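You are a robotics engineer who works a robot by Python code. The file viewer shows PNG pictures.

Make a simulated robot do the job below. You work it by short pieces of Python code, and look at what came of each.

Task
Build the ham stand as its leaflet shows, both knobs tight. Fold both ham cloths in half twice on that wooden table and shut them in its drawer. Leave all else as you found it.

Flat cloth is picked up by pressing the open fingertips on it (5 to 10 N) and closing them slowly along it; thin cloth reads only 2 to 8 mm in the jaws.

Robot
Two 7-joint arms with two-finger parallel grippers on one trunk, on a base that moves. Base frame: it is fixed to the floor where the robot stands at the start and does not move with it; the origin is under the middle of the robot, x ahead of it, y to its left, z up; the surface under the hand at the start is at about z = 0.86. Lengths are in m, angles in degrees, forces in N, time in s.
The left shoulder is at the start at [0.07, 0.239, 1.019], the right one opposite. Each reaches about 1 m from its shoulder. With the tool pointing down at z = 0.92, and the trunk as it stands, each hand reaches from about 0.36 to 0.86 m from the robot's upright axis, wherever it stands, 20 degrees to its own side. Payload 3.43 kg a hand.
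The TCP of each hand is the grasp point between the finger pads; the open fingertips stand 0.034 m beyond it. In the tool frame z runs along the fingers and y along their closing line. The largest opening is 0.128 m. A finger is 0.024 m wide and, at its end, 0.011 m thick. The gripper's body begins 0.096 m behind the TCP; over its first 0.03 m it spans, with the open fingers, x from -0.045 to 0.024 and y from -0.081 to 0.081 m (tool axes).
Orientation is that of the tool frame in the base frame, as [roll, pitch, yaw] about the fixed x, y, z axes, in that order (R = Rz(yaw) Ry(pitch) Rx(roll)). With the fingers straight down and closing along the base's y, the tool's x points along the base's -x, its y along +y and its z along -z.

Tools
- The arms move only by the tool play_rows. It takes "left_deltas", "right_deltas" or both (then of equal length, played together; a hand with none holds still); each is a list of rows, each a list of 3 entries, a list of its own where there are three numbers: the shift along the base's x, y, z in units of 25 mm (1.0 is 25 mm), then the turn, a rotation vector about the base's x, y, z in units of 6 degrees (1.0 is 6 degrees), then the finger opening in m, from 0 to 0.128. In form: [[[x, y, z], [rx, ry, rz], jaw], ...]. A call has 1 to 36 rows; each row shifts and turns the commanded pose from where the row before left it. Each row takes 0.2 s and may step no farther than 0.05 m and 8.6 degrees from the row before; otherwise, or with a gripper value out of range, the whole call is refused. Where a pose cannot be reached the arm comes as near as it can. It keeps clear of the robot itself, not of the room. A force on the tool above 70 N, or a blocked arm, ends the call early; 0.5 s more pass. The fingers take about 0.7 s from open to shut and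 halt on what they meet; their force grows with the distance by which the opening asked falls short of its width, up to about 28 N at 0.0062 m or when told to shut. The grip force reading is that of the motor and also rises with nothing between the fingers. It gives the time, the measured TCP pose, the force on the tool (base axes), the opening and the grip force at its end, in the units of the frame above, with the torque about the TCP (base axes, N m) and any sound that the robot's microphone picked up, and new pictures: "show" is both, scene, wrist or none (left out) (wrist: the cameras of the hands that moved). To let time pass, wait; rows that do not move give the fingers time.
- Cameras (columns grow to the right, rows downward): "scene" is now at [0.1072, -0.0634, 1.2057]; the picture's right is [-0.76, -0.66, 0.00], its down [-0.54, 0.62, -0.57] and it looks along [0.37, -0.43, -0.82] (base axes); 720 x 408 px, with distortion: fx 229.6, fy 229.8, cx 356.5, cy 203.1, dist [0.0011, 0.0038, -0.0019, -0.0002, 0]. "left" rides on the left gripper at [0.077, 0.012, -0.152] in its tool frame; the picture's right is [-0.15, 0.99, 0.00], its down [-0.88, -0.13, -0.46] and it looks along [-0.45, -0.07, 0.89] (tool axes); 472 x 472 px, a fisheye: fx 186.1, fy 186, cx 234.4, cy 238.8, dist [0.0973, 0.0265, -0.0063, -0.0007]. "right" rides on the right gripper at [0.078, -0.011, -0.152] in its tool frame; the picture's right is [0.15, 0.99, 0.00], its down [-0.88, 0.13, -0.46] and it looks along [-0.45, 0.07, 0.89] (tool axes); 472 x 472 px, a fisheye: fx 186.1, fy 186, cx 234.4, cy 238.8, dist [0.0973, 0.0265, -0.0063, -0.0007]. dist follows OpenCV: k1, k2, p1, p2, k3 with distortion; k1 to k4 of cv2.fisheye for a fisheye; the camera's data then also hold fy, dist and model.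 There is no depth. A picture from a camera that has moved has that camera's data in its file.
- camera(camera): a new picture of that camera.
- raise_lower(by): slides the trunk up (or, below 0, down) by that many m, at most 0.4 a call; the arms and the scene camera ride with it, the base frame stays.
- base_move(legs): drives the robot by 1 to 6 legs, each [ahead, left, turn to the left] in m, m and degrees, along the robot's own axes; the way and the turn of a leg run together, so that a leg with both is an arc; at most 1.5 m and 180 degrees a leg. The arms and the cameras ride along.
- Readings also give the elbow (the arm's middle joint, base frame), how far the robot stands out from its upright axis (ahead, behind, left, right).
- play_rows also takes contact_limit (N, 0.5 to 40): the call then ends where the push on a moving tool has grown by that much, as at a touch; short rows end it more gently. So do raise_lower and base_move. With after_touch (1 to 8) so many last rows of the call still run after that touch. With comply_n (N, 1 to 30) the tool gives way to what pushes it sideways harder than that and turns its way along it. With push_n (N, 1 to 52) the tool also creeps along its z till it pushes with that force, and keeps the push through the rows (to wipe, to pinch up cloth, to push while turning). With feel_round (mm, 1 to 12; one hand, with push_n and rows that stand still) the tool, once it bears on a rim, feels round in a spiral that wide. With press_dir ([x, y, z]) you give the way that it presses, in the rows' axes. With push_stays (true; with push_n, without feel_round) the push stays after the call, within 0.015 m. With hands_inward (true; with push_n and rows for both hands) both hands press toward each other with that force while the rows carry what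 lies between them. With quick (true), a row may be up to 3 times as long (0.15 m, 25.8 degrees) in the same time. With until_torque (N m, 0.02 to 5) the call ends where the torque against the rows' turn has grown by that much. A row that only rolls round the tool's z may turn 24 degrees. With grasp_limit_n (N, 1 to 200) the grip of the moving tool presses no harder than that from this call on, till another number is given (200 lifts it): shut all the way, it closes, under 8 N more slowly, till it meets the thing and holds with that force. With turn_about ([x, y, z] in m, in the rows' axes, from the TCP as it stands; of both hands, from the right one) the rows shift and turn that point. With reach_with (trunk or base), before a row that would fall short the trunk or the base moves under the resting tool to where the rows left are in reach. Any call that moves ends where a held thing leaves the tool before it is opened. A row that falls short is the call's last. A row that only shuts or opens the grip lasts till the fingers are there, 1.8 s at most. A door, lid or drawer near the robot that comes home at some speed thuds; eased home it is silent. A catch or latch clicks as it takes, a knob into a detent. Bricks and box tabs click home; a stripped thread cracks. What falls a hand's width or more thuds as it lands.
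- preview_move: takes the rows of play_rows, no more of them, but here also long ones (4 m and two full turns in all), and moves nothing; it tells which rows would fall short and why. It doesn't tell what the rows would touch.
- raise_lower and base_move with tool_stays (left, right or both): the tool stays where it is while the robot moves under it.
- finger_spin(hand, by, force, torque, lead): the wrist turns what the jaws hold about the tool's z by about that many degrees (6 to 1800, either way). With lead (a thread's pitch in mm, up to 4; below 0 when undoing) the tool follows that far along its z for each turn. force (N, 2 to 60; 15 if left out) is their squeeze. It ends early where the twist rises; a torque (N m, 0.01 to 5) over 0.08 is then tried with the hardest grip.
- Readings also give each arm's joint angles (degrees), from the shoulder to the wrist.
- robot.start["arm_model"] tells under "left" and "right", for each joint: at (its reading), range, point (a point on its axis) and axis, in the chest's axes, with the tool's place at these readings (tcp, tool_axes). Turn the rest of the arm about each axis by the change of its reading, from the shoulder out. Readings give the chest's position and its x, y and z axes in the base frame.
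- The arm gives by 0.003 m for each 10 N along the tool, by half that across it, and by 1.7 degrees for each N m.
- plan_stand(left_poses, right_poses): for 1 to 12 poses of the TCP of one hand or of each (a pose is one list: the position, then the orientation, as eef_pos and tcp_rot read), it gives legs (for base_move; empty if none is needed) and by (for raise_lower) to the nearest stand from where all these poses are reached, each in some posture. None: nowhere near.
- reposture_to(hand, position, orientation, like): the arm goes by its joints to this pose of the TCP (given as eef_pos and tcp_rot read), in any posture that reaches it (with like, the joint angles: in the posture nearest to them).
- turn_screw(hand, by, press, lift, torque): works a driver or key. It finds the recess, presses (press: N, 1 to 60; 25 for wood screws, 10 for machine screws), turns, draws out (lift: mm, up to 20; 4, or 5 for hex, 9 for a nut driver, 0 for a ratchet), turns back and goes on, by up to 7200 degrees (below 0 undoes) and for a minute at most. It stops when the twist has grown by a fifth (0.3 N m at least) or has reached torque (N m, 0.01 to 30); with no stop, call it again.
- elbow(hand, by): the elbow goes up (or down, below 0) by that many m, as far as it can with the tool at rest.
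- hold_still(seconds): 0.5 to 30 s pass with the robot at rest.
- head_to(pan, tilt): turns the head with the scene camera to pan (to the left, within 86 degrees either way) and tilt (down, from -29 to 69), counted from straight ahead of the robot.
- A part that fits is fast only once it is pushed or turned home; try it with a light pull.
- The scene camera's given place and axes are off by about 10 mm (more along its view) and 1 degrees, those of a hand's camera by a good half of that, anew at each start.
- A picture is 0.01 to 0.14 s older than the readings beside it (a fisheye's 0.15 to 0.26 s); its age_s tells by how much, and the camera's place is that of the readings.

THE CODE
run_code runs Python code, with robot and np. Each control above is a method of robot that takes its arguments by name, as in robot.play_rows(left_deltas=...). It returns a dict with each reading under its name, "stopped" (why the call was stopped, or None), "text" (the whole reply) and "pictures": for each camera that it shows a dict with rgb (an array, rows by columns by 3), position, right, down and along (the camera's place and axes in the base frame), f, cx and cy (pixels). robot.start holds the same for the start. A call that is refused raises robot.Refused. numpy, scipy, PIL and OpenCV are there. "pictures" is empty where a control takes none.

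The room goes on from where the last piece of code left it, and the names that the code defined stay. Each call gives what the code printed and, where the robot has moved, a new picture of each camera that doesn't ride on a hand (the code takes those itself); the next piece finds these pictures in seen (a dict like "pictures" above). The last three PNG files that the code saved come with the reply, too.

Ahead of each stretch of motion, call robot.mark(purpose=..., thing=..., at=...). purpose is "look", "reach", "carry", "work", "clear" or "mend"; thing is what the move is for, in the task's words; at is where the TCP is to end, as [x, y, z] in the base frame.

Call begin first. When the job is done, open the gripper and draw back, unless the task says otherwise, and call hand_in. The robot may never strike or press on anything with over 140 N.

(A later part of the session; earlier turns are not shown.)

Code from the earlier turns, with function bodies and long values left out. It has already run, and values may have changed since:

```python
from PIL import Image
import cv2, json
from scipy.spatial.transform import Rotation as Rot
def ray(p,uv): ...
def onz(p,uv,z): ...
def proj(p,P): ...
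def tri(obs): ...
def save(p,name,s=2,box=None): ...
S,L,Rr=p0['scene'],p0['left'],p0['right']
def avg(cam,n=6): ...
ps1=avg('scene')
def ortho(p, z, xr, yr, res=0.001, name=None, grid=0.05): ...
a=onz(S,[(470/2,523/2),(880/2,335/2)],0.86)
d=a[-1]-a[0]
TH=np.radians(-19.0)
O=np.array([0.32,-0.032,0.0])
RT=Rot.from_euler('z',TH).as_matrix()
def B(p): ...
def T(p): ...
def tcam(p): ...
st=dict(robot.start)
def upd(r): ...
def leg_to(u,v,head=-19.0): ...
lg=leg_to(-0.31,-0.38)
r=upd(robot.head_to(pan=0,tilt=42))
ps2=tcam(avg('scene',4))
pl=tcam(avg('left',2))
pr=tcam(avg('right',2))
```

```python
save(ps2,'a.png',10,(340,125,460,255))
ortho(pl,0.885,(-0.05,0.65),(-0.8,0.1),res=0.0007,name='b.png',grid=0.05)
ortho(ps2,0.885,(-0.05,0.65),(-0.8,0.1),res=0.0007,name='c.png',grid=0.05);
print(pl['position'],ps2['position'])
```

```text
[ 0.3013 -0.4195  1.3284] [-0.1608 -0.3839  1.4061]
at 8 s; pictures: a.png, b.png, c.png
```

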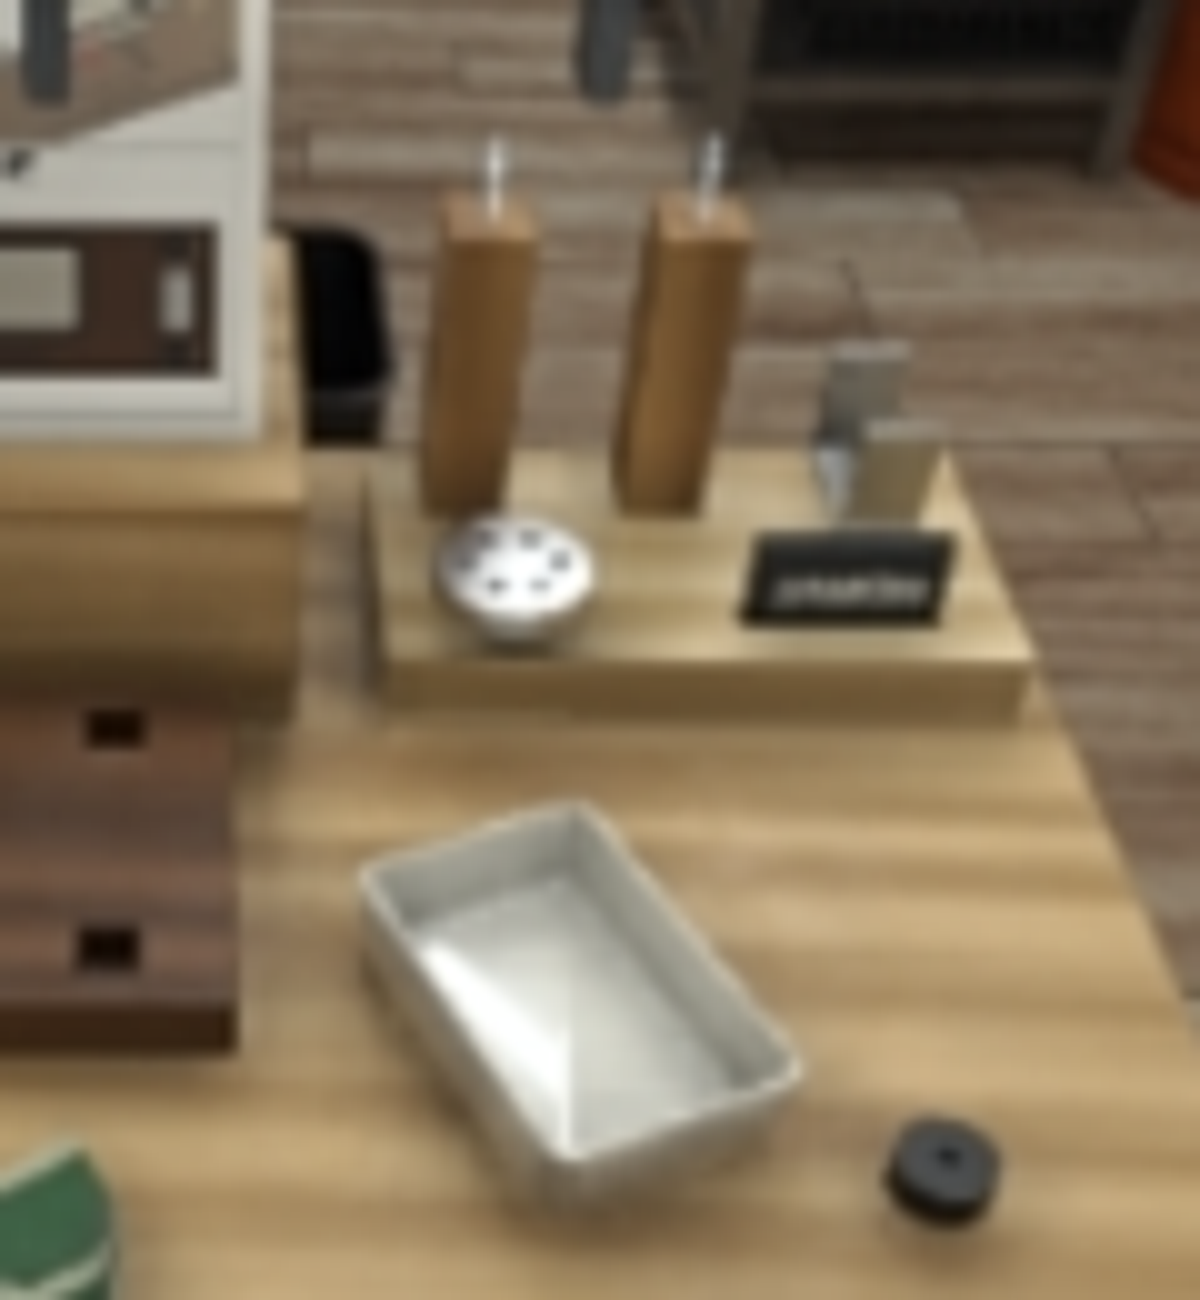

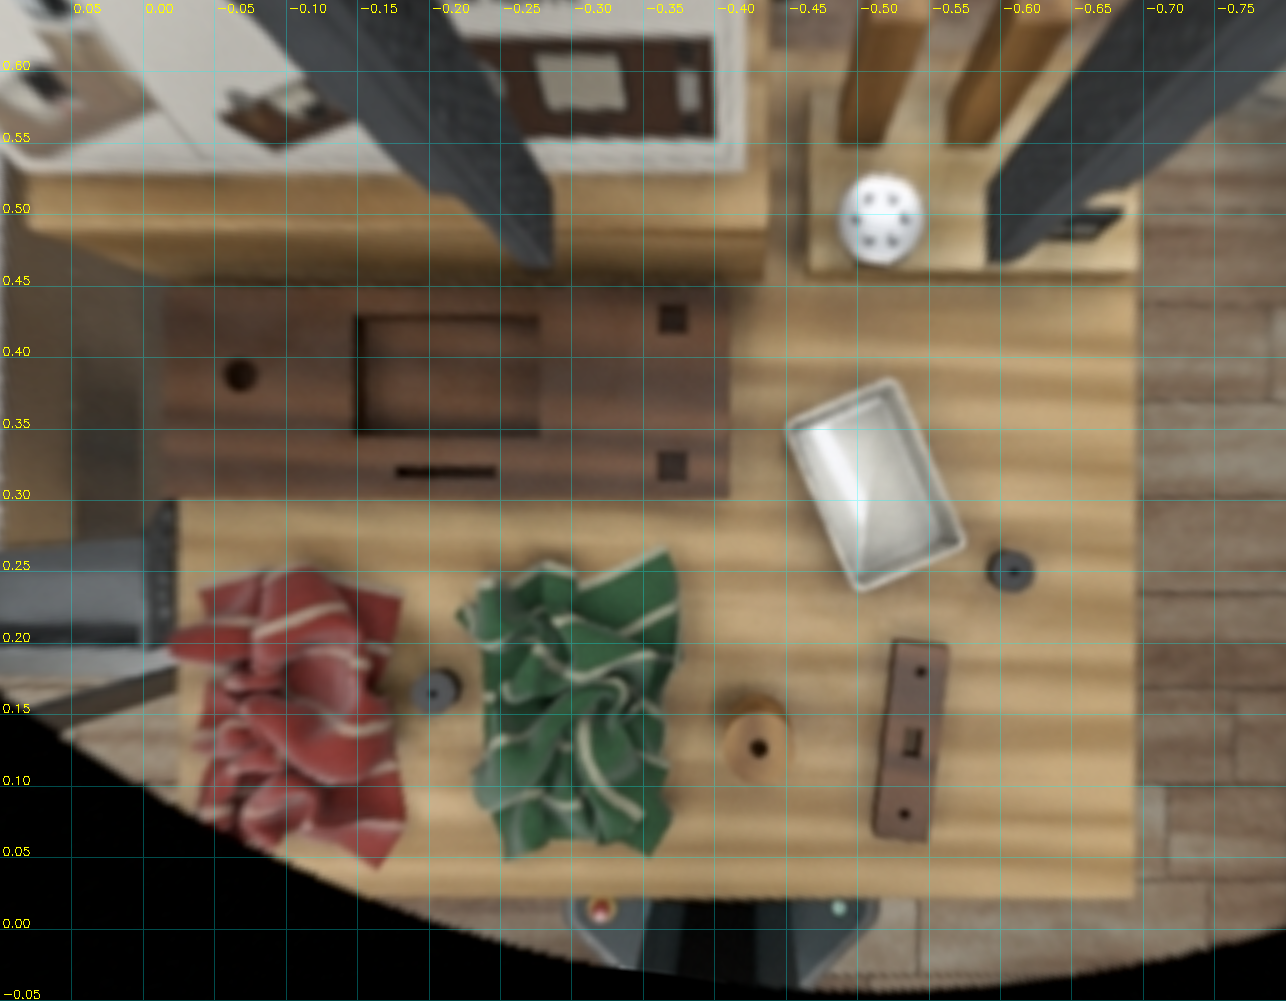

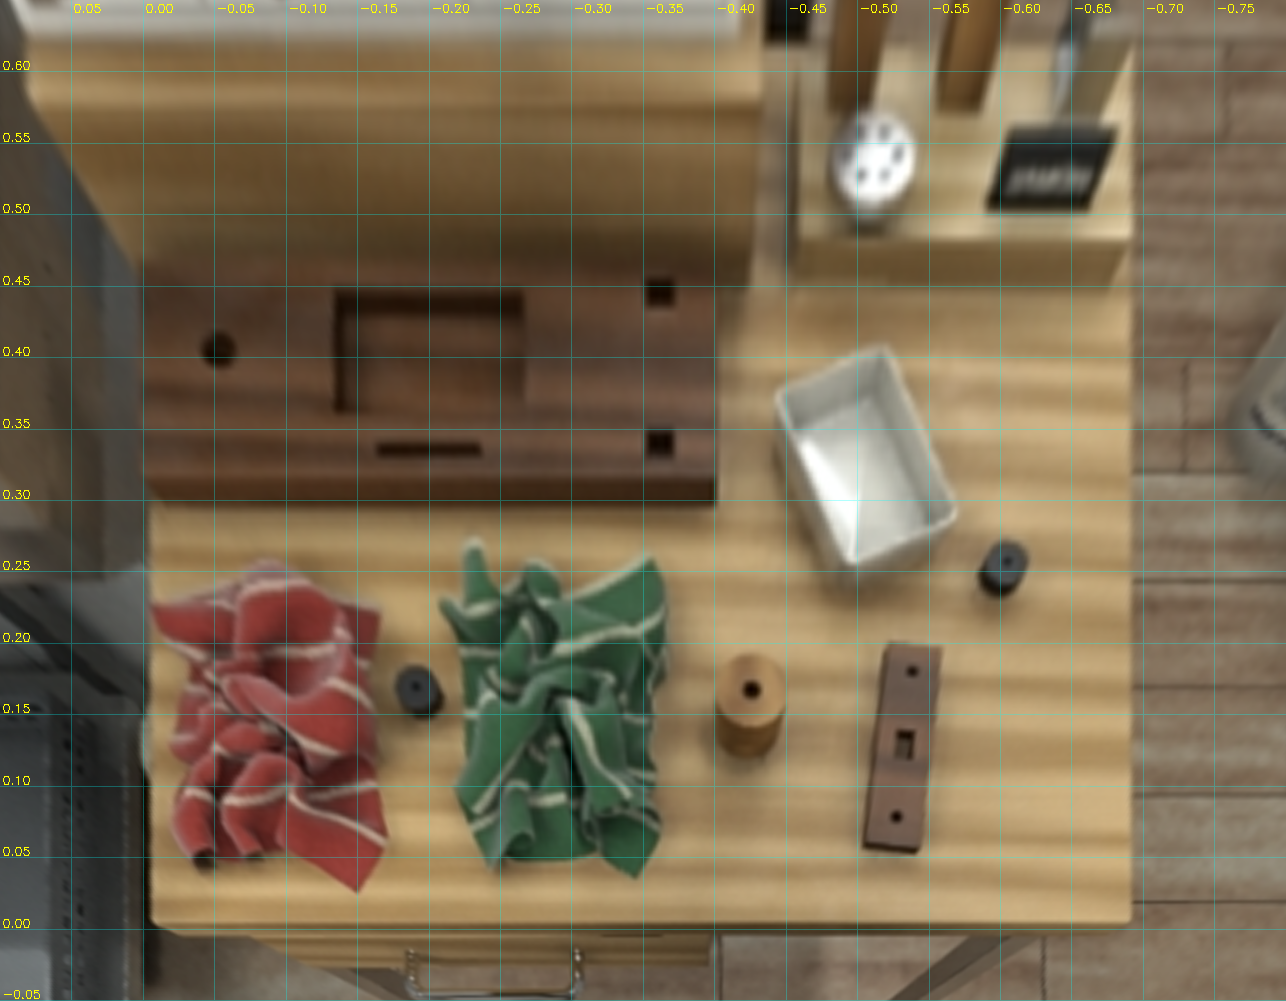

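```python
R0=np.diag([-1.,1.,-1.])
def RD(yaw=0,tilt=0,side=0,roll=0):
    # table frame; tilt>0: fingers lean to +u ; side>0: fingers lean to +v (left); yaw about vertical first (as roll round the tool), roll=yaw applied after the tilt
    return (Rot.from_euler('z',roll,degrees=True)*Rot.from_euler('x',side,degrees=True)*Rot.from_euler('y',-tilt,degrees=True)*Rot.from_euler('z',yaw,degrees=True)).as_matrix()@R0
def pose(h):
    return T(st[h+'_eef_pos']), RT.T@Rot.from_euler('xyz',st[h+'_tcp_rot'],degrees=True).as_matrix()
jaw={'left':0.128,'right':0.128}
def path(h,wps,v=0.04,w=7.5,n=None,ease=True,start=None,smooth=True):
    """wps: list of (pos|None,R|None,jaw|None). returns list of (p,R,jaw) samples"""
    p,R=pose(h) if start is None else start[:2]; j=jaw[h] if start is None else start[2]
    K=[(np.array(p,float),R,j)]
    for wp in wps:
        wp=list(wp)+[None]*(3-len(wp))
        K.append((K[-1][0] if wp[0] is None else np.array(wp[0],float),K[-1][1] if wp[1] is None else wp[1],K[-1][2] if wp[2] is None else wp[2]))
    rv=[Rot.from_matrix(K[i+1][1]@K[i][1].T).as_rotvec() for i in range(len(K)-1)]
    c=[max(np.linalg.norm(K[i+1][0]-K[i][0])/v,np.degrees(np.linalg.norm(rv[i]))/w,abs(K[i+1][2]-K[i][2])/0.04,1e-3) for i in range(len(K)-1)]
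    cum=np.r_[0,np.cumsum(c)]; tot=cum[-1]
    N=max(1,int(np.ceil(tot+(1.0 if ease and tot>1.5 else 0)))) if n is None else n
    wts=np.ones(N)
    if ease and N>=3: wts[0]=0.55; wts[-1]=0.45
    ss=np.cumsum(wts)/wts.sum()*tot
    out=[]
    for s in ss:
        i=min(np.searchsorted(cum,s-1e-9)-1,len(c)-1); i=max(i,0); f=min(1,(s-cum[i])/c[i])
        out.append((K[i][0]+f*(K[i+1][0]-K[i][0]),Rot.from_rotvec(rv[i]*f).as_matrix()@K[i][1],K[i][2]+f*(K[i+1][2]-K[i][2])))
    return [K[0]]+out
def rows_of(S):
    rows=[]
    for a,b in zip(S[:-1],S[1:]):
        d=RT@(b[0]-a[0])/0.025; r=np.degrees(RT@Rot.from_matrix(b[1]@a[1].T).as_rotvec())/6
        rows.append([[float(x) for x in d],[float(x) for x in r],float(np.clip(b[2],0,0.128))])
    return rows
def ang(R):
    z=R[:,2]; y=R[:,1]
    return dict(z=np.round(z,3).tolist(),yaw=round(float(np.degrees(np.arctan2(-y[0],y[1]))),1))
def rep(hs=('left','right'),r=None):
    if isinstance(hs,str): hs=[hs]
    if r is not None and r.get('stopped'): print('STOPPED:',r['stopped'])
    if r is not None:
        for ln in r['text'].split('\n'):
            if not ln.startswith(('left_','right_','time','trunk','robot x','stands','chest','head')): print('  >',ln)
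    for h in hs:
        p,R=pose(h)
        print(h,p,ang(R),'F',np.round(np.array(st[h+'_force'])@RT,1),'M',np.round(np.array(st[h+'_moment'])@RT,2),'gap',st[h+'_finger_gap'],'gf',st[h+'_finger_force'],'q',st[h+'_joint angles'])
def play(rows,quiet=False,**kw):
    n=len(next(iter(rows.values())))
    for i in range(0,n,36):
        r=upd(robot.play_rows(**{h+'_deltas':rows[h][i:i+36] for h in rows},**kw))
        for h in rows: jaw[h]=rows[h][min(i+36,n)-1][2]
        if r['stopped']: break
    if not quiet: rep(list(rows),r)
    return r
def mkrows(left=None,right=None,v=0.04,w=7.5,hold=0,ease=True):
    W={h:x for h,x in(('left',left),('right',right)) if x is not None}
    N=max(len(path(h,W[h],v,w,ease=ease))-1 for h in W)
    rows={h:rows_of(path(h,W[h],v,w,n=N,ease=ease)) for h in W}
    for h in rows: rows[h]+= [[[0,0,0],[0,0,0],rows[h][-1][2]]]*hold
    return rows
def go(left=None,right=None,v=0.04,w=7.5,hold=0,ease=True,**kw):
    return play(mkrows(left,right,v,w,hold,ease),**kw)
def pv(left=None,right=None,v=0.04,w=7.5):
    rows=mkrows(left,right,v,w)
    r=robot.preview_move(**{h+'_deltas':rows[h][:36] for h in rows}); print(len(next(iter(rows.values()))),'rows:',r['text']); return r
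def mark(purpose,thing,at): robot.mark(purpose=purpose,thing=thing,at=[round(float(x),3) for x in B(at)])
ps1t=tcam(ps1)
print('leaflet top right',tri([(ps1t,(230+978/7,105+78/7)),(ps2,(734/2,141/2))]))
print('leaflet H',tri([(ps1t,(230+475/7,105+120/7)),(ps2,(574/2,152/2)),]))
print('leaflet bottom right',tri([(ps1t,(230+1073/7,105+668/7)),(ps2,(733/2,337/2)),(pl,(493/2,479/2))]))
print('stud1',tri([(ps2,(340+49.7,125+14.3)),(pl,(428/2,580/2))]))
print('stud2',tri([(ps2,(340+71.3,125+13.8)),(pl,(362/2,584/2))]))
print('holeF',tri([(ps2,(340+10.7,125+94.8)),(pl,(514/2,314/2))]))
print('holeB',tri([(ps2,(340+11.5,125+72.8)),(pl,(522/2,400/2))]))
rep()
pv(left=[([0.44,-0.19,1.17],RD(tilt=55))])
```

```text
leaflet top right (array([ 0.6252, -0.4123,  1.2368]), [0.0011, 0.0011])
leaflet H (array([ 0.6217, -0.1682,  1.2221]), [0.0002, 0.0002])
leaflet bottom right (array([ 0.486 , -0.4149,  0.9768]), [0.0041, 0.0007, 0.0048])
stud1 (array([ 0.5466, -0.4929,  1.052 ]), [0.0021, 0.0021])
stud2 (array([ 0.5412, -0.5612,  1.0562]), [0.0004, 0.0004])
holeF (array([ 0.3243, -0.3676,  0.8984]), [0.0041, 0.0041])
holeB (array([ 0.4236, -0.3684,  0.9011]), [0.0044, 0.0044])
left [ 0.3781 -0.4299  1.1767] {'z': [-0.003, 0.002, -1.0], 'yaw': 0.2} F [-0.   0.1  0.1] M [-0.01 -0.    0.01] gap 0.128 gf 0.1 q [112.9, -0.3, -97.9, 54.2, 113.1, -97.1, 54.4]
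right [ 0.0811 -0.8499  1.1523] {'z': [-0.0, 0.002, -1.0], 'yaw': 0.2} F [ 0.2 -0.2  0. ] M [0.02 0.03 0.01] gap 0.128 gf 0.1 q [156.3, 80.1, -129.2, 122.3, 112.6, -106.8, 41.8]
9 rows: every row is in reach
at 8 s; pictures: scene
```

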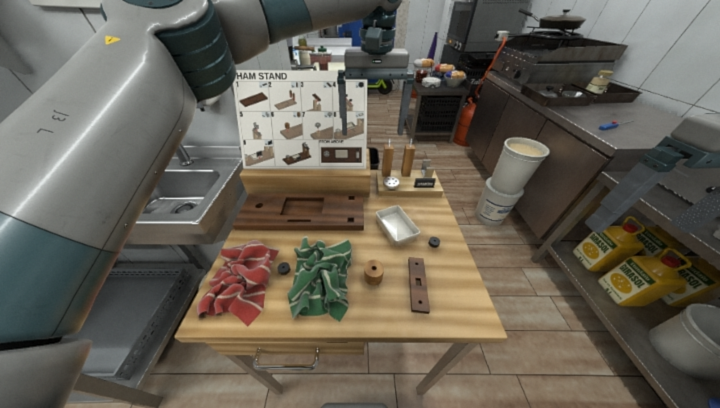

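```python
pv(right=[([0.47,-0.53,1.14],RD(),0.06),([0.545,-0.49,1.10],RD()),([0.545,-0.49,1.00],RD())])
pv(right=[([0.47,-0.53,1.14],RD(),0.06),([0.545,-0.56,1.10],RD()),([0.545,-0.56,1.00],RD()),([0.545,-0.64,0.94],RD())]);
```

```text
19 rows: right hand would fall short: row 15, 16 (row 15: the arm is stretched; short by 0.017 m and 0.0 degrees; no clear posture reaches the last pose from here; it does with the base 0.1 m ahead and 0.0 to the left and the trunk moved by 0.15; it does with the tool turned by [13.0, -27.0, 0.0] degrees about the base axes; with reach_with the robot looks for a place from which the rows are in reach)
21 rows: right hand would fall short: row 15, 16 (row 15: the arm is stretched; short by 0.026 m and 0.0 degrees; no clear posture reaches the last pose from here; it does with the base 0.1 m ahead and 0.0 to the left; it does with the tool turned by [13.0, -27.0, 0.0] degrees about the base axes; with reach_with the robot looks for a place from which the rows are in reach)
at 8 s; pictures: scene
```

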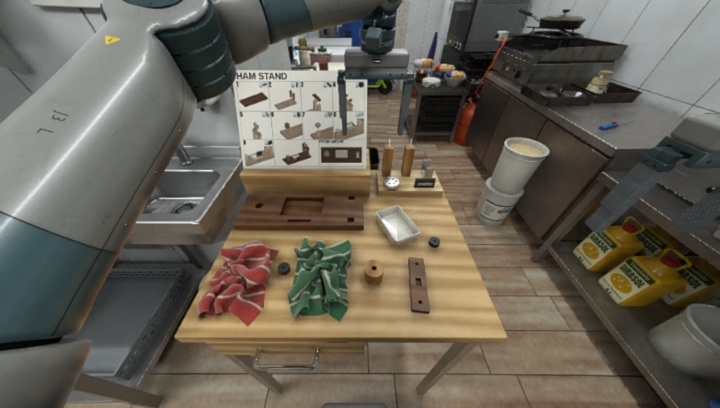

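```python
mark('reach','post',[0.15,-0.85,1.15])
r=upd(robot.base_move(legs=[[0.07,0,0]])); rep(r=r); print(st['robot x, y, heading'],T([*st['robot x, y, heading'][:2],0]))
mark('reach','post',[0.50,-0.55,1.13])
r=go(left=[([0.485,-0.19,1.16],RD(tilt=60))],right=[([0.50,-0.55,1.13],RD(),0.07)])
pl3=tcam(avg('left',6)); pr3=tcam(avg('right',3))
im=Image.fromarray(pl3['rgb']).rotate(180).crop((40,150,440,472)); im.resize((1600,1288),Image.BICUBIC).save('a.png')
save(pr3,'b.png',2.5)
```

```text
left [ 0.4473 -0.4297  1.1778] {'z': [-0.002, 0.002, -1.0], 'yaw': 0.2} F [ 0.  -0.1  0.5] M [ 0.03  0.   -0.01] gap 0.128 gf 0.0 q [112.9, -0.3, -97.8, 54.3, 113.1, -97.0, 54.5]
right [ 0.1502 -0.85    1.1526] {'z': [0.002, 0.002, -1.0], 'yaw': 0.2} F [-0.  -0.2 -0.1] M [ 0.04  0.   -0.01] gap 0.128 gf 0.0 q [156.3, 80.2, -129.2, 122.3, 112.6, -106.9, 41.8]
[-0.0322, -0.3153, -18.6] [-0.2408 -0.3825  0.    ]
  > left joints allow a turn about the tool's z of: [290.0, -180.0]
  > right joints allow a turn about the tool's z of: [140.0, -210.0]
left [ 0.485  -0.1885  1.1599] {'z': [0.867, -0.0, -0.498], 'yaw': 0.0} F [ 1.3 -0.1  0.2] M [ 0.04  0.06 -0.02] gap 0.128 gf 0.0 q [116.3, 40.8, -111.2, 118.3, 43.3, -68.5, 91.8]
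right [ 0.4996 -0.5496  1.1308] {'z': [-0.003, -0.002, -1.0], 'yaw': -0.3} F [-0.1  0.1 -0.1] M [-0.   -0.02  0.01] gap 0.0689 gf 0.0 q [115.8, 19.2, -115.2, 62.5, 118.8, -88.0, 37.8]
at 14 s; pictures: scene, a.png, b.png
```

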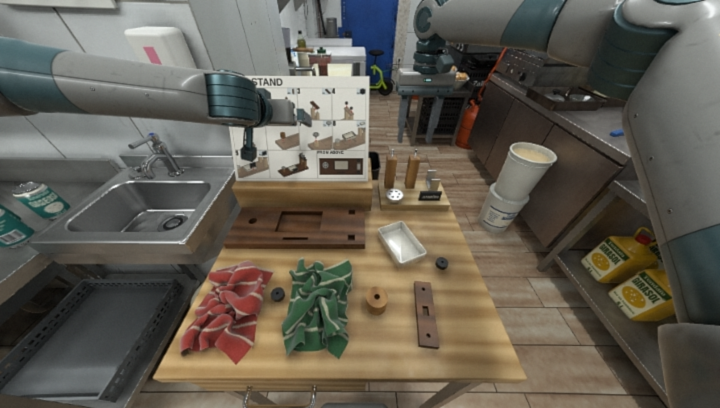

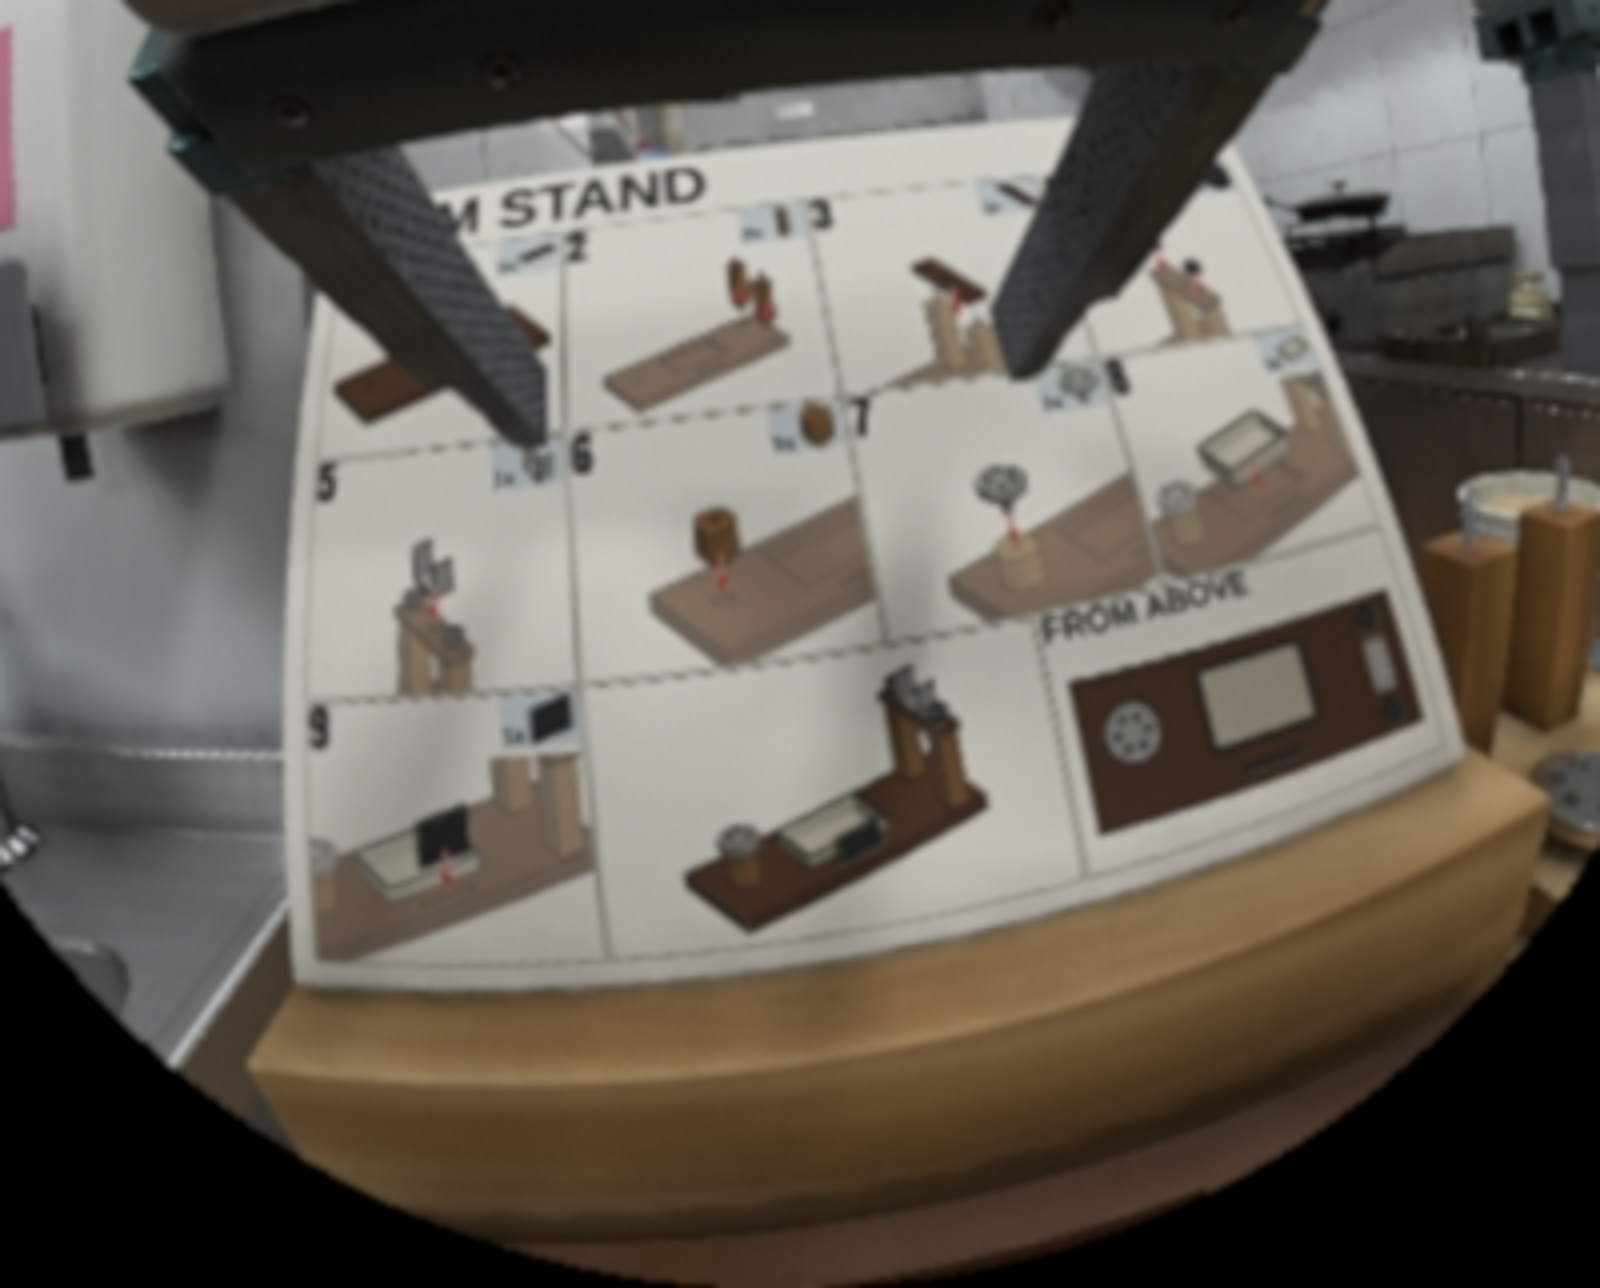

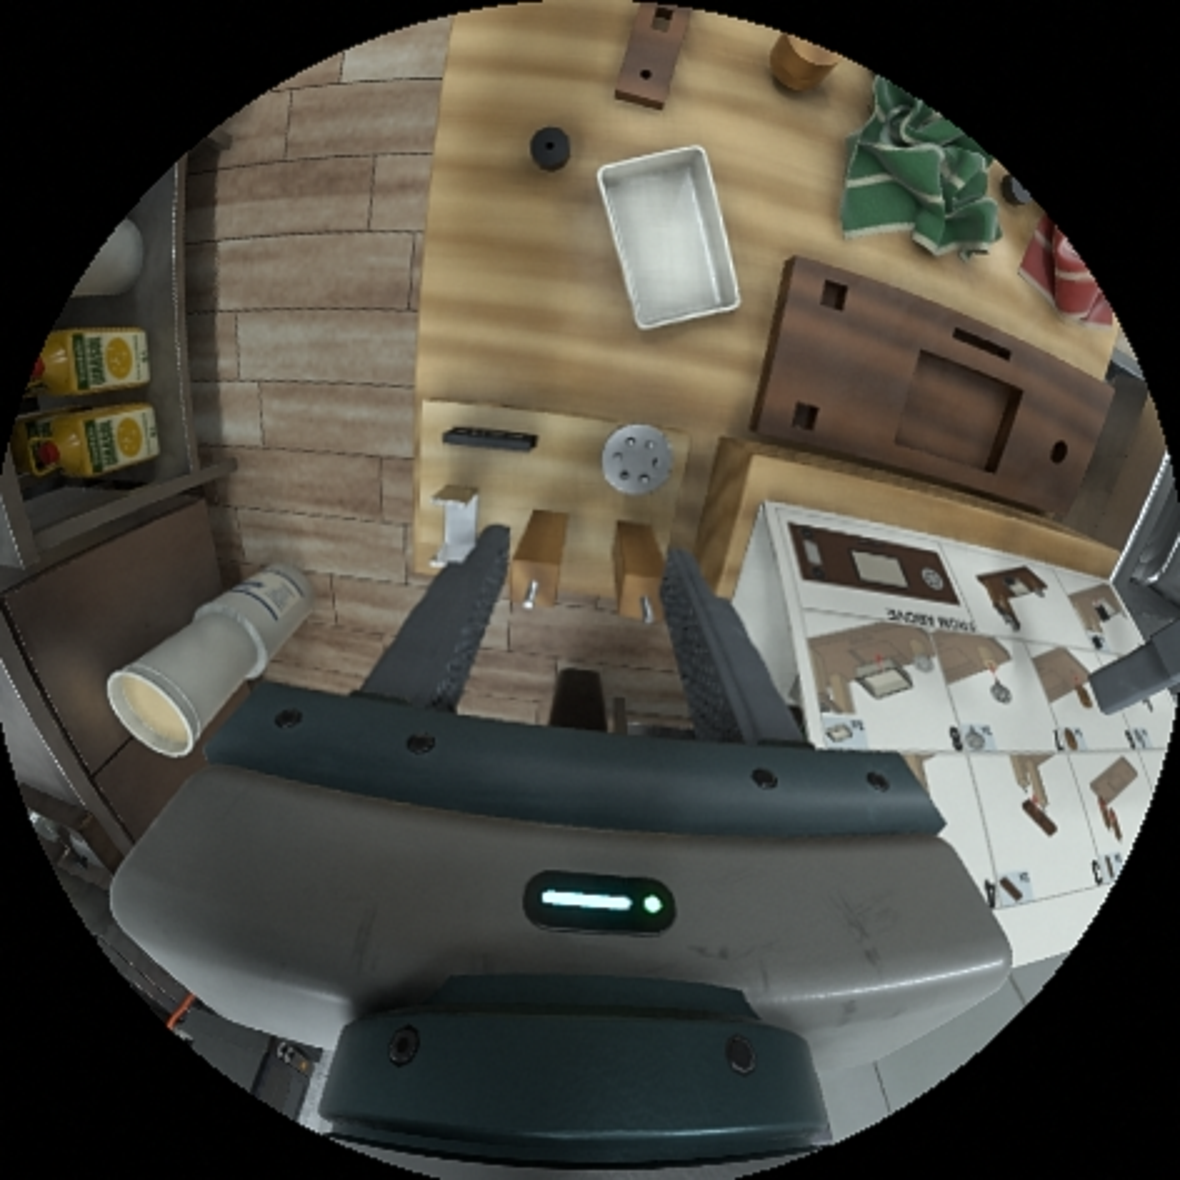

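```python
def shot(c,n=3):
    p=tcam(avg(c,n)); p['cam']=c
    if c!='scene':
        p['tp'],p['tR']=pose(c); p['gap']=st[c+'_finger_gap']
    return p
for p,c in((pl3,'left'),(pr3,'right')):
    p['cam']=c; p['tp'],p['tR']=pose(c); p['gap']=st[c+'_finger_gap']
pr['cam']='right';pr['tp']=T([0.12,-0.862,1.1523]);pr['tR']=RT.T@Rot.from_euler('xyz',[179.9,0,161.2],degrees=True).as_matrix();pr['gap']=0.128
pl['cam']='left';pl['tp']=T([0.5375,-0.5616,1.1767]);pl['tR']=RT.T@Rot.from_euler('xyz',[179.9,-0.2,161.2],degrees=True).as_matrix();pl['gap']=0.128
def zoom(p,box,s,name=None,pts=None,lines=None,ticks=10,gamma=1.0):
    im=p['rgb']
    if gamma!=1: im=(255*(im/255.)**gamma).astype(np.uint8)
    x0,y0,x1,y1=box
    M=np.array([[s,0,-x0*s],[0,s,-y0*s]],float)     # pixel centre (x,y) -> ((x-x0)*s,(y-y0)*s)
    im=cv2.warpAffine(np.ascontiguousarray(im),M,(int((x1-x0)*s),int((y1-y0)*s)),flags=cv2.INTER_CUBIC)
    if ticks:
        for x in range(int(np.ceil(x0/ticks))*ticks,int(x1),ticks):
            cv2.line(im,(int((x-x0)*s),0),(int((x-x0)*s),6),(255,255,0),1); cv2.putText(im,str(x),(int((x-x0)*s)+2,16),0,0.35,(255,255,0),1)
        for y in range(int(np.ceil(y0/ticks))*ticks,int(y1),ticks):
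            cv2.line(im,(0,int((y-y0)*s)),(6,int((y-y0)*s)),(255,255,0),1); cv2.putText(im,str(y),(8,int((y-y0)*s)+4),0,0.35,(255,255,0),1)
    if pts is not None:
        for q in proj(p,pts): cv2.drawMarker(im,(int(round((q[0]-x0)*s)),int(round((q[1]-y0)*s))),(0,255,0),cv2.MARKER_CROSS,9,1)
    if lines is not None:
        for ln in lines:
            ln=np.array(ln,float); dn=np.vstack([np.linspace(a,b,6) for a,b in zip(ln[:-1],ln[1:])])
            q=((proj(p,dn)-[x0,y0])*s*16).astype(np.int32); cv2.polylines(im,[q],False,(0,255,0),1,cv2.LINE_AA,4)
    if name: Image.fromarray(im).save(name)
    return im
def fing(p):
    L=[]
    for s in(-1,1):
        g=p['gap']/2
        for ln in ([[0.012,s*g,-0.03],[0.012,s*g,0.034],[-0.012,s*g,0.034],[-0.012,s*g,-0.03]],[[0.012,s*g,0.034],[0.012,s*(g+0.011),0.034],[0.012,s*(g+0.011),0.0]]):
            L.append(np.array(ln)@p['tR'].T+p['tp'])
    return L
zoom(pr3,(160,190,320,290),8,'a.png',lines=fing(pr3),gamma=0.7)
zoom(pr,(140,185,340,285),7,'b.png',lines=fing(pr),gamma=0.7)
zoom(pl,(140,185,340,285),7,'c.png',lines=fing(pl),gamma=0.7);
```

```text
at 14 s; pictures: a.png, b.png, c.png
```

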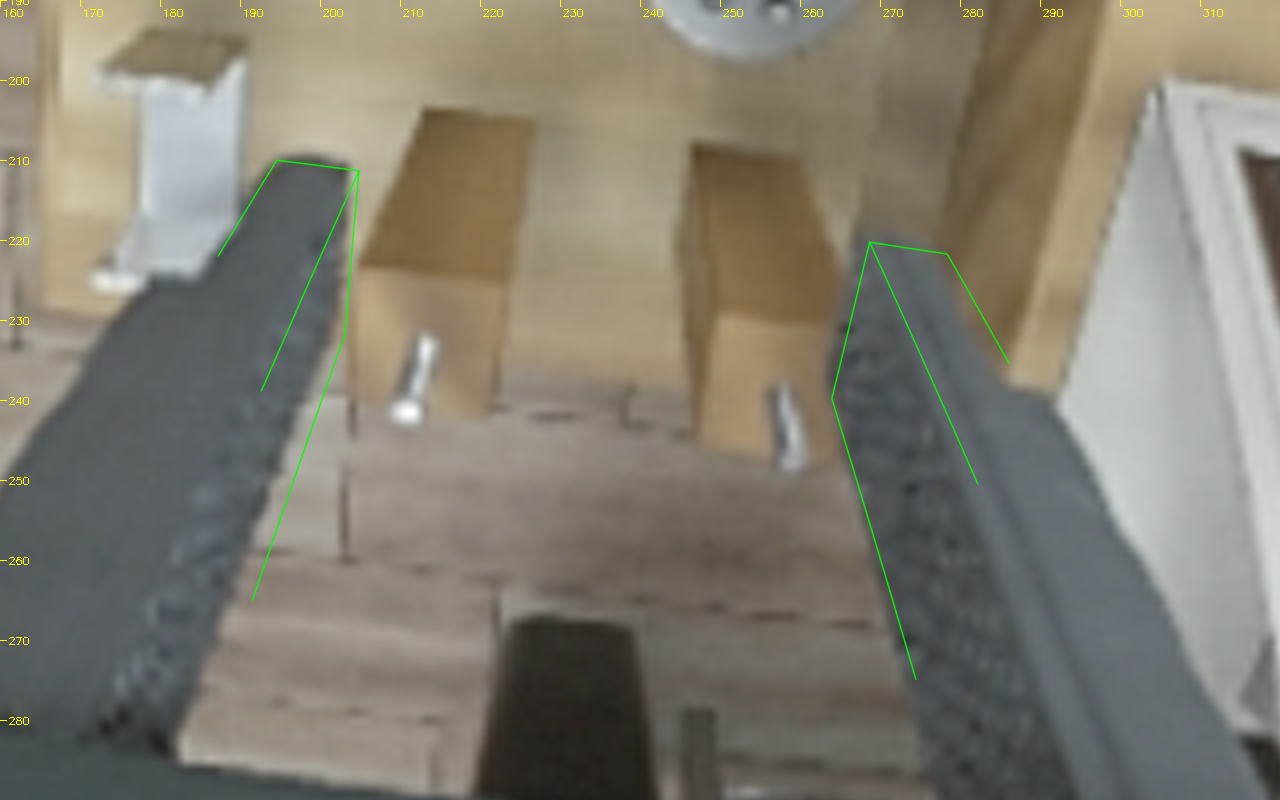

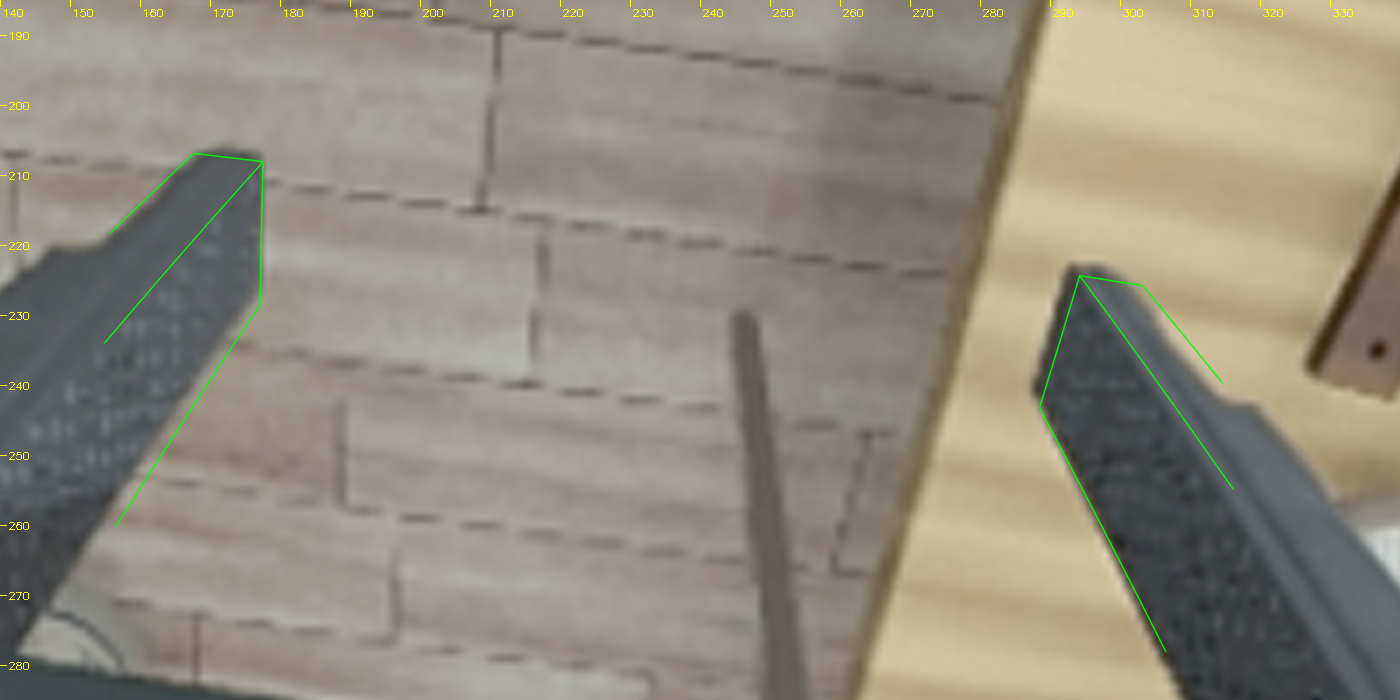

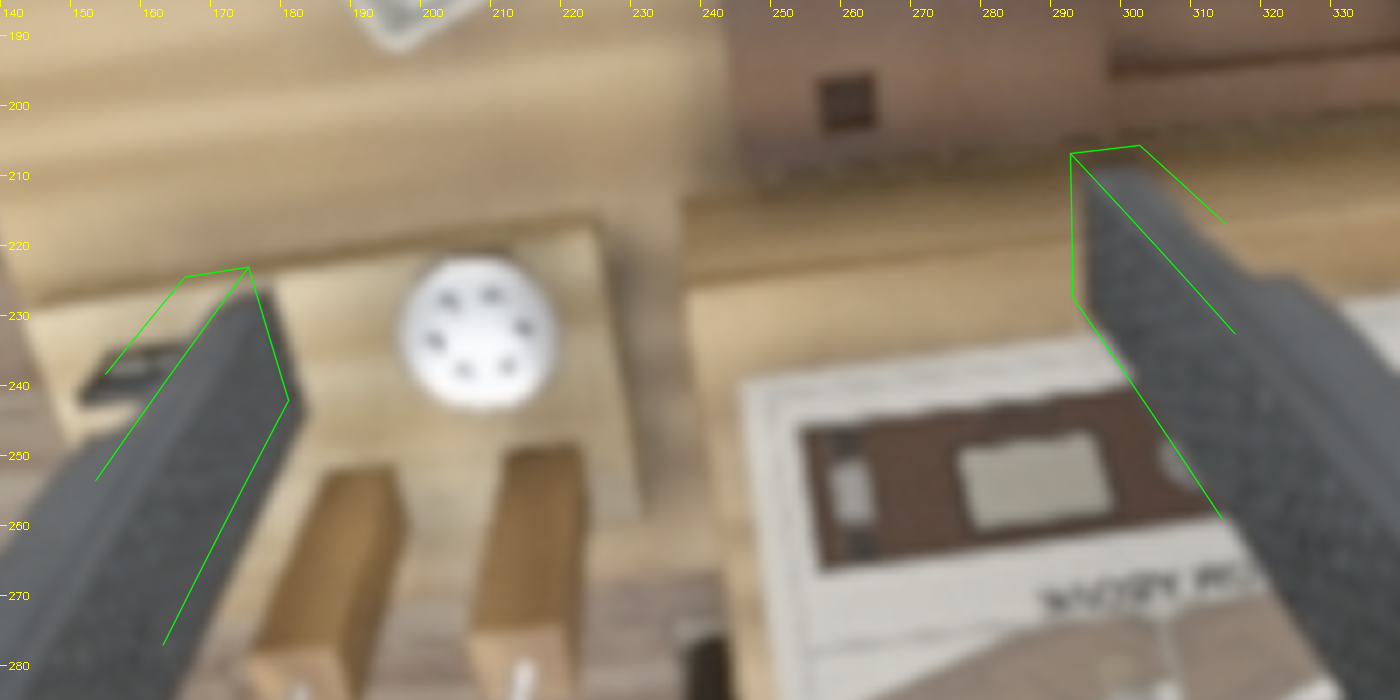

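```python
ps3=shot('scene',4)
def mk(p,c,pos,rot,stand):
    q=tcam(p); q['cam']=c; q['tp']=T(pos); q['tR']=RT.T@Rot.from_euler('xyz',rot,degrees=True).as_matrix(); q['gap']=0.128; q['stand']=stand; return q
R1=mk(Rr,'right',robot.start['right_eef_pos'],robot.start['right_tcp_rot'],0)
L1=mk(L,'left',robot.start['left_eef_pos'],robot.start['left_tcp_rot'],0)
pr['stand']=pl['stand']=1; pr3['stand']=pl3['stand']=2
LM=dict(holeF=[0.3235,-0.368,0.895],holeB=[0.4235,-0.368,0.895],round=[0.385,-0.068,0.895],
 knob1=[0.166,-0.198,0.885],knob2=[0.25,-0.603,0.885],barN=[0.077,-0.53,0.878],barF=[0.177,-0.54,0.878],block=[0.135,-0.428,0.922],
 plate=[0.495,-0.51,0.915],stud1=[0.545,-0.493,1.052],stud2=[0.545,-0.563,1.052],bFR=[0.30,-0.407,0.895],tFR=[0,-0.705,0.86],rFR=[0.46,-0.69,0.895],slotc=[0.32,-0.208,0.895])
def mosaic(p,LM,name,hw=16,s=7,cols=6,gamma=0.8):
    tiles=[]
    for k,P in LM.items():
        q=proj(p,P)[0]
        if not(0<=q[0]<p['rgb'].shape[1] and 0<=q[1]<p['rgb'].shape[0]): continue
        x,y=int(round(q[0])),int(round(q[1]))
        t=zoom(p,(x-hw,y-hw,x+hw,y+hw),s,ticks=5,gamma=gamma,pts=[P])
        cv2.putText(t,k,(40,2*hw*s-6),0,0.5,(255,255,255),1); t[-1]=255;t[:,-1]=255; tiles.append(t)
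    while len(tiles)%cols: tiles.append(np.zeros_like(tiles[0]))
    Image.fromarray(np.vstack([np.hstack(tiles[i:i+cols]) for i in range(0,len(tiles),cols)])).save(name)
mosaic(pr3,LM,'a.png',hw=15,s=9,cols=5); mosaic(pl,LM,'b.png',hw=15,s=9,cols=5); mosaic(R1,LM,'c.png',hw=15,s=9,cols=5)
```

```text
at 14 s; pictures: a.png, b.png, c.png
```

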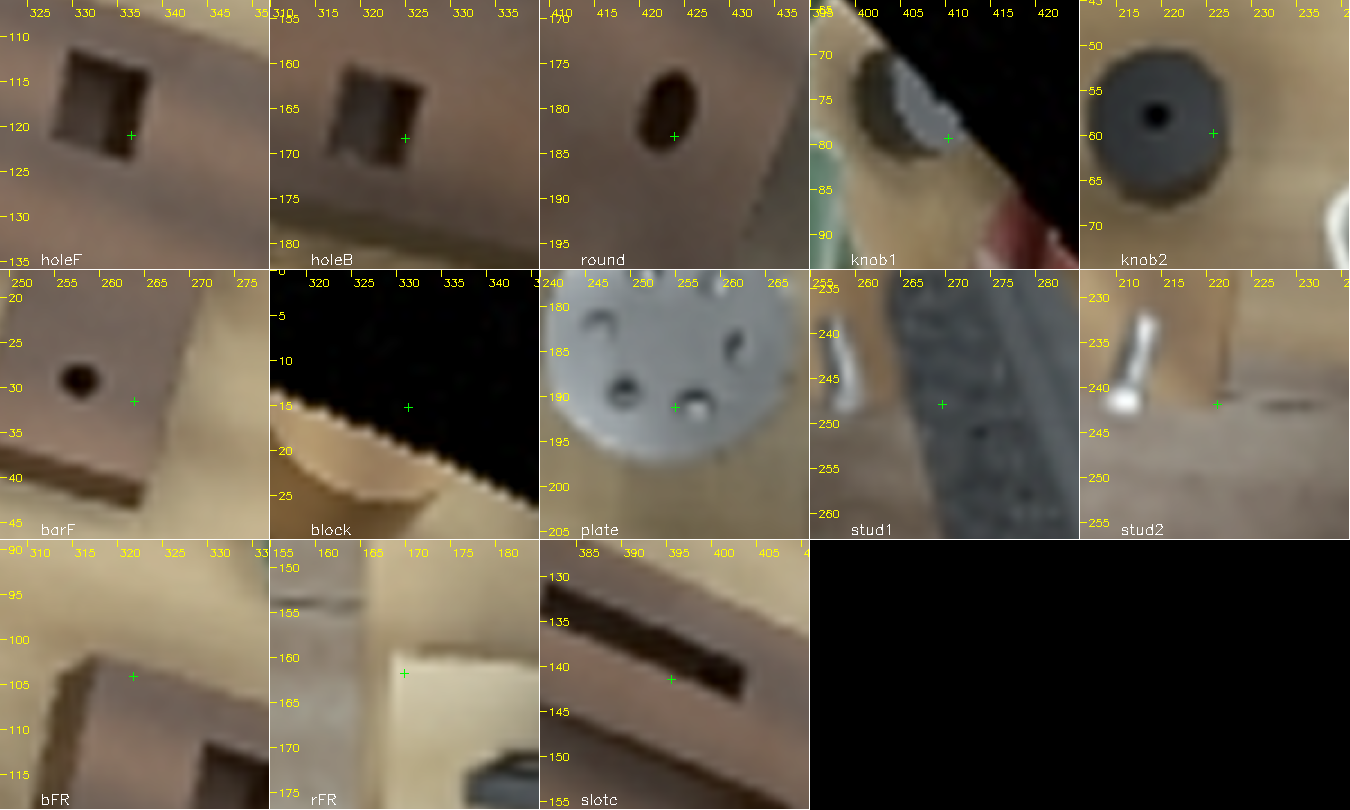

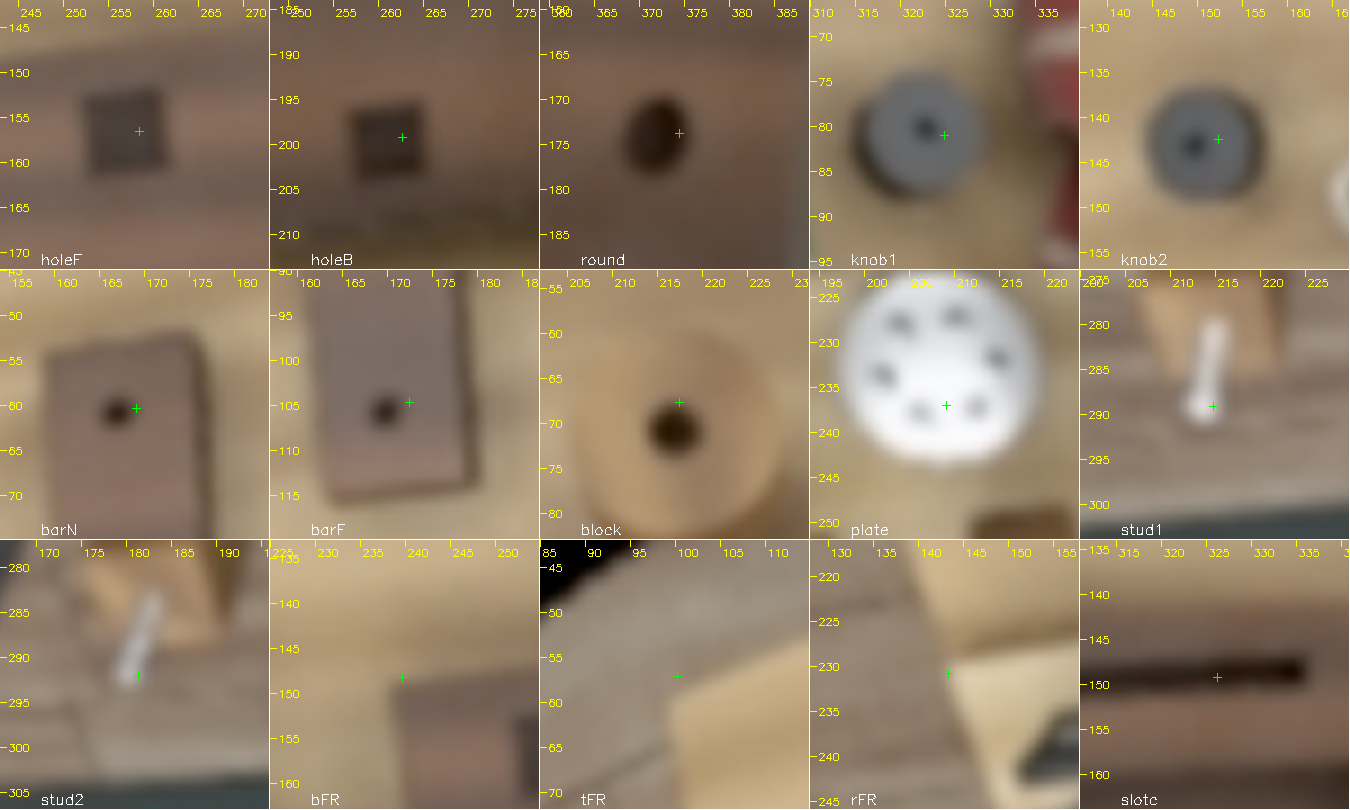

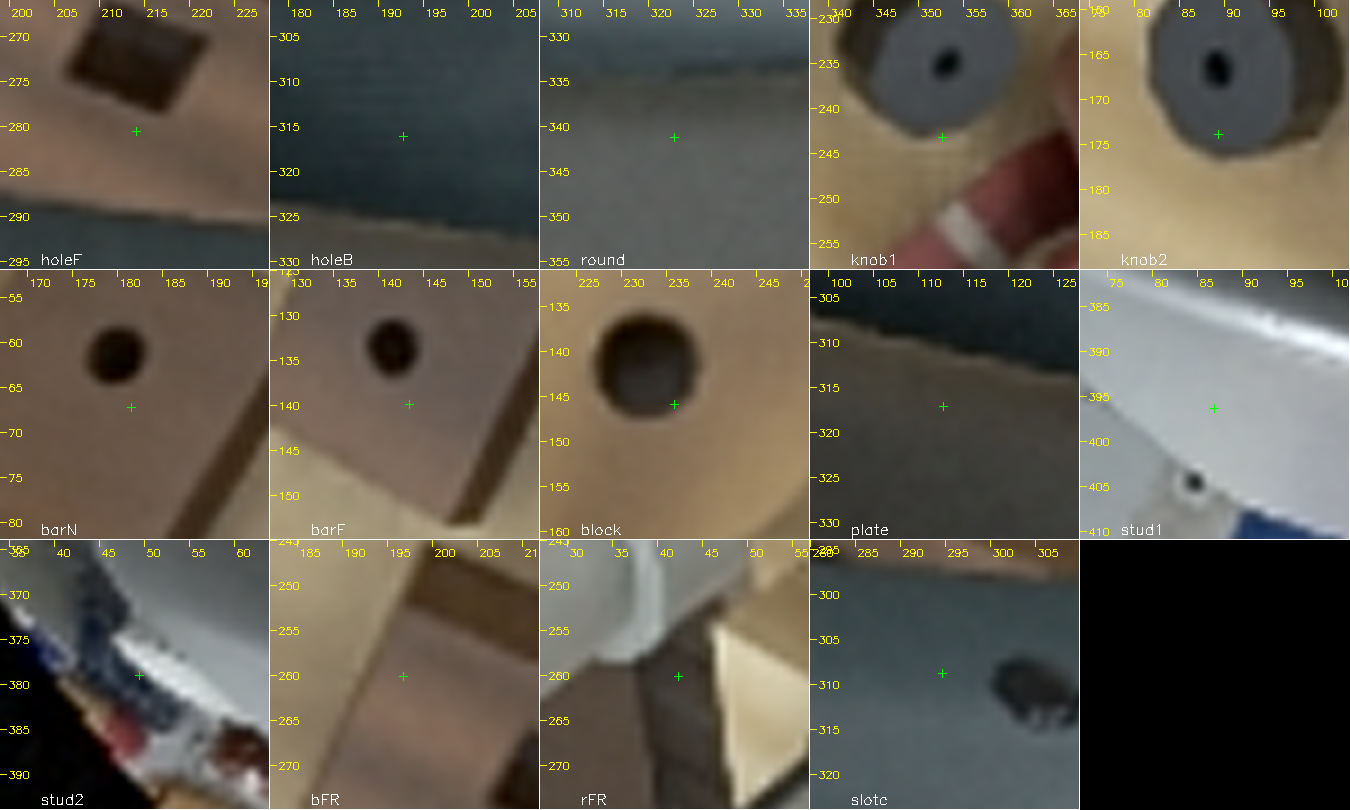

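```python
def tiles_of(p,LM,hw=15):
    out=[]
    for k,P in LM.items():
        q=proj(p,P)[0]
        if not(0<=q[0]<p['rgb'].shape[1] and 0<=q[1]<p['rgb'].shape[0]): continue
        out.append((k,int(round(q[0]))-hw,int(round(q[1]))-hw))
    return out
def picks(p,LM,pts,hw=15,s=9,cols=5):
    tl=tiles_of(p,LM,hw); W=2*hw*s; o={}
    for (X,Y) in pts:
        k,x0,y0=tl[int(Y//W)*cols+int(X//W)]; o[k]=(x0+(X%W)/s,y0+(Y%W)/s)
    return o
OBS=[]
OBS.append((pr3,picks(pr3,LM,[(100,104),(376,117),(667,111),(1156,115),(79,380),(1124,401),(98,654),(391,653)])))
OBS[-1][1]['stud1']=(258.8,247.3); OBS[-1][1]['plate']=(254.3,183.6)
OBS.append((pl,picks(pl,LM,[(124,133),(387,141),(656,136),(926,129),(1195,145),(117,412),(386,411),(674,431),(940,365),(1202,407),(128,674),(393,683),(671,701),(953,661)])))
OBS.append((R1,picks(R1,LM,[(137,56),(946,63),(1217,69),(116,355),(392,348),(646,366),(404,601),(712,620)])))
mosaic(ps3,LM,'a.png',hw=15,s=9,cols=5); mosaic(pr,LM,'b.png',hw=15,s=9,cols=5); mosaic(ps2,LM,'c.png',hw=15,s=9,cols=5)
```

```text
at 14 s; pictures: a.png, b.png, c.png
```

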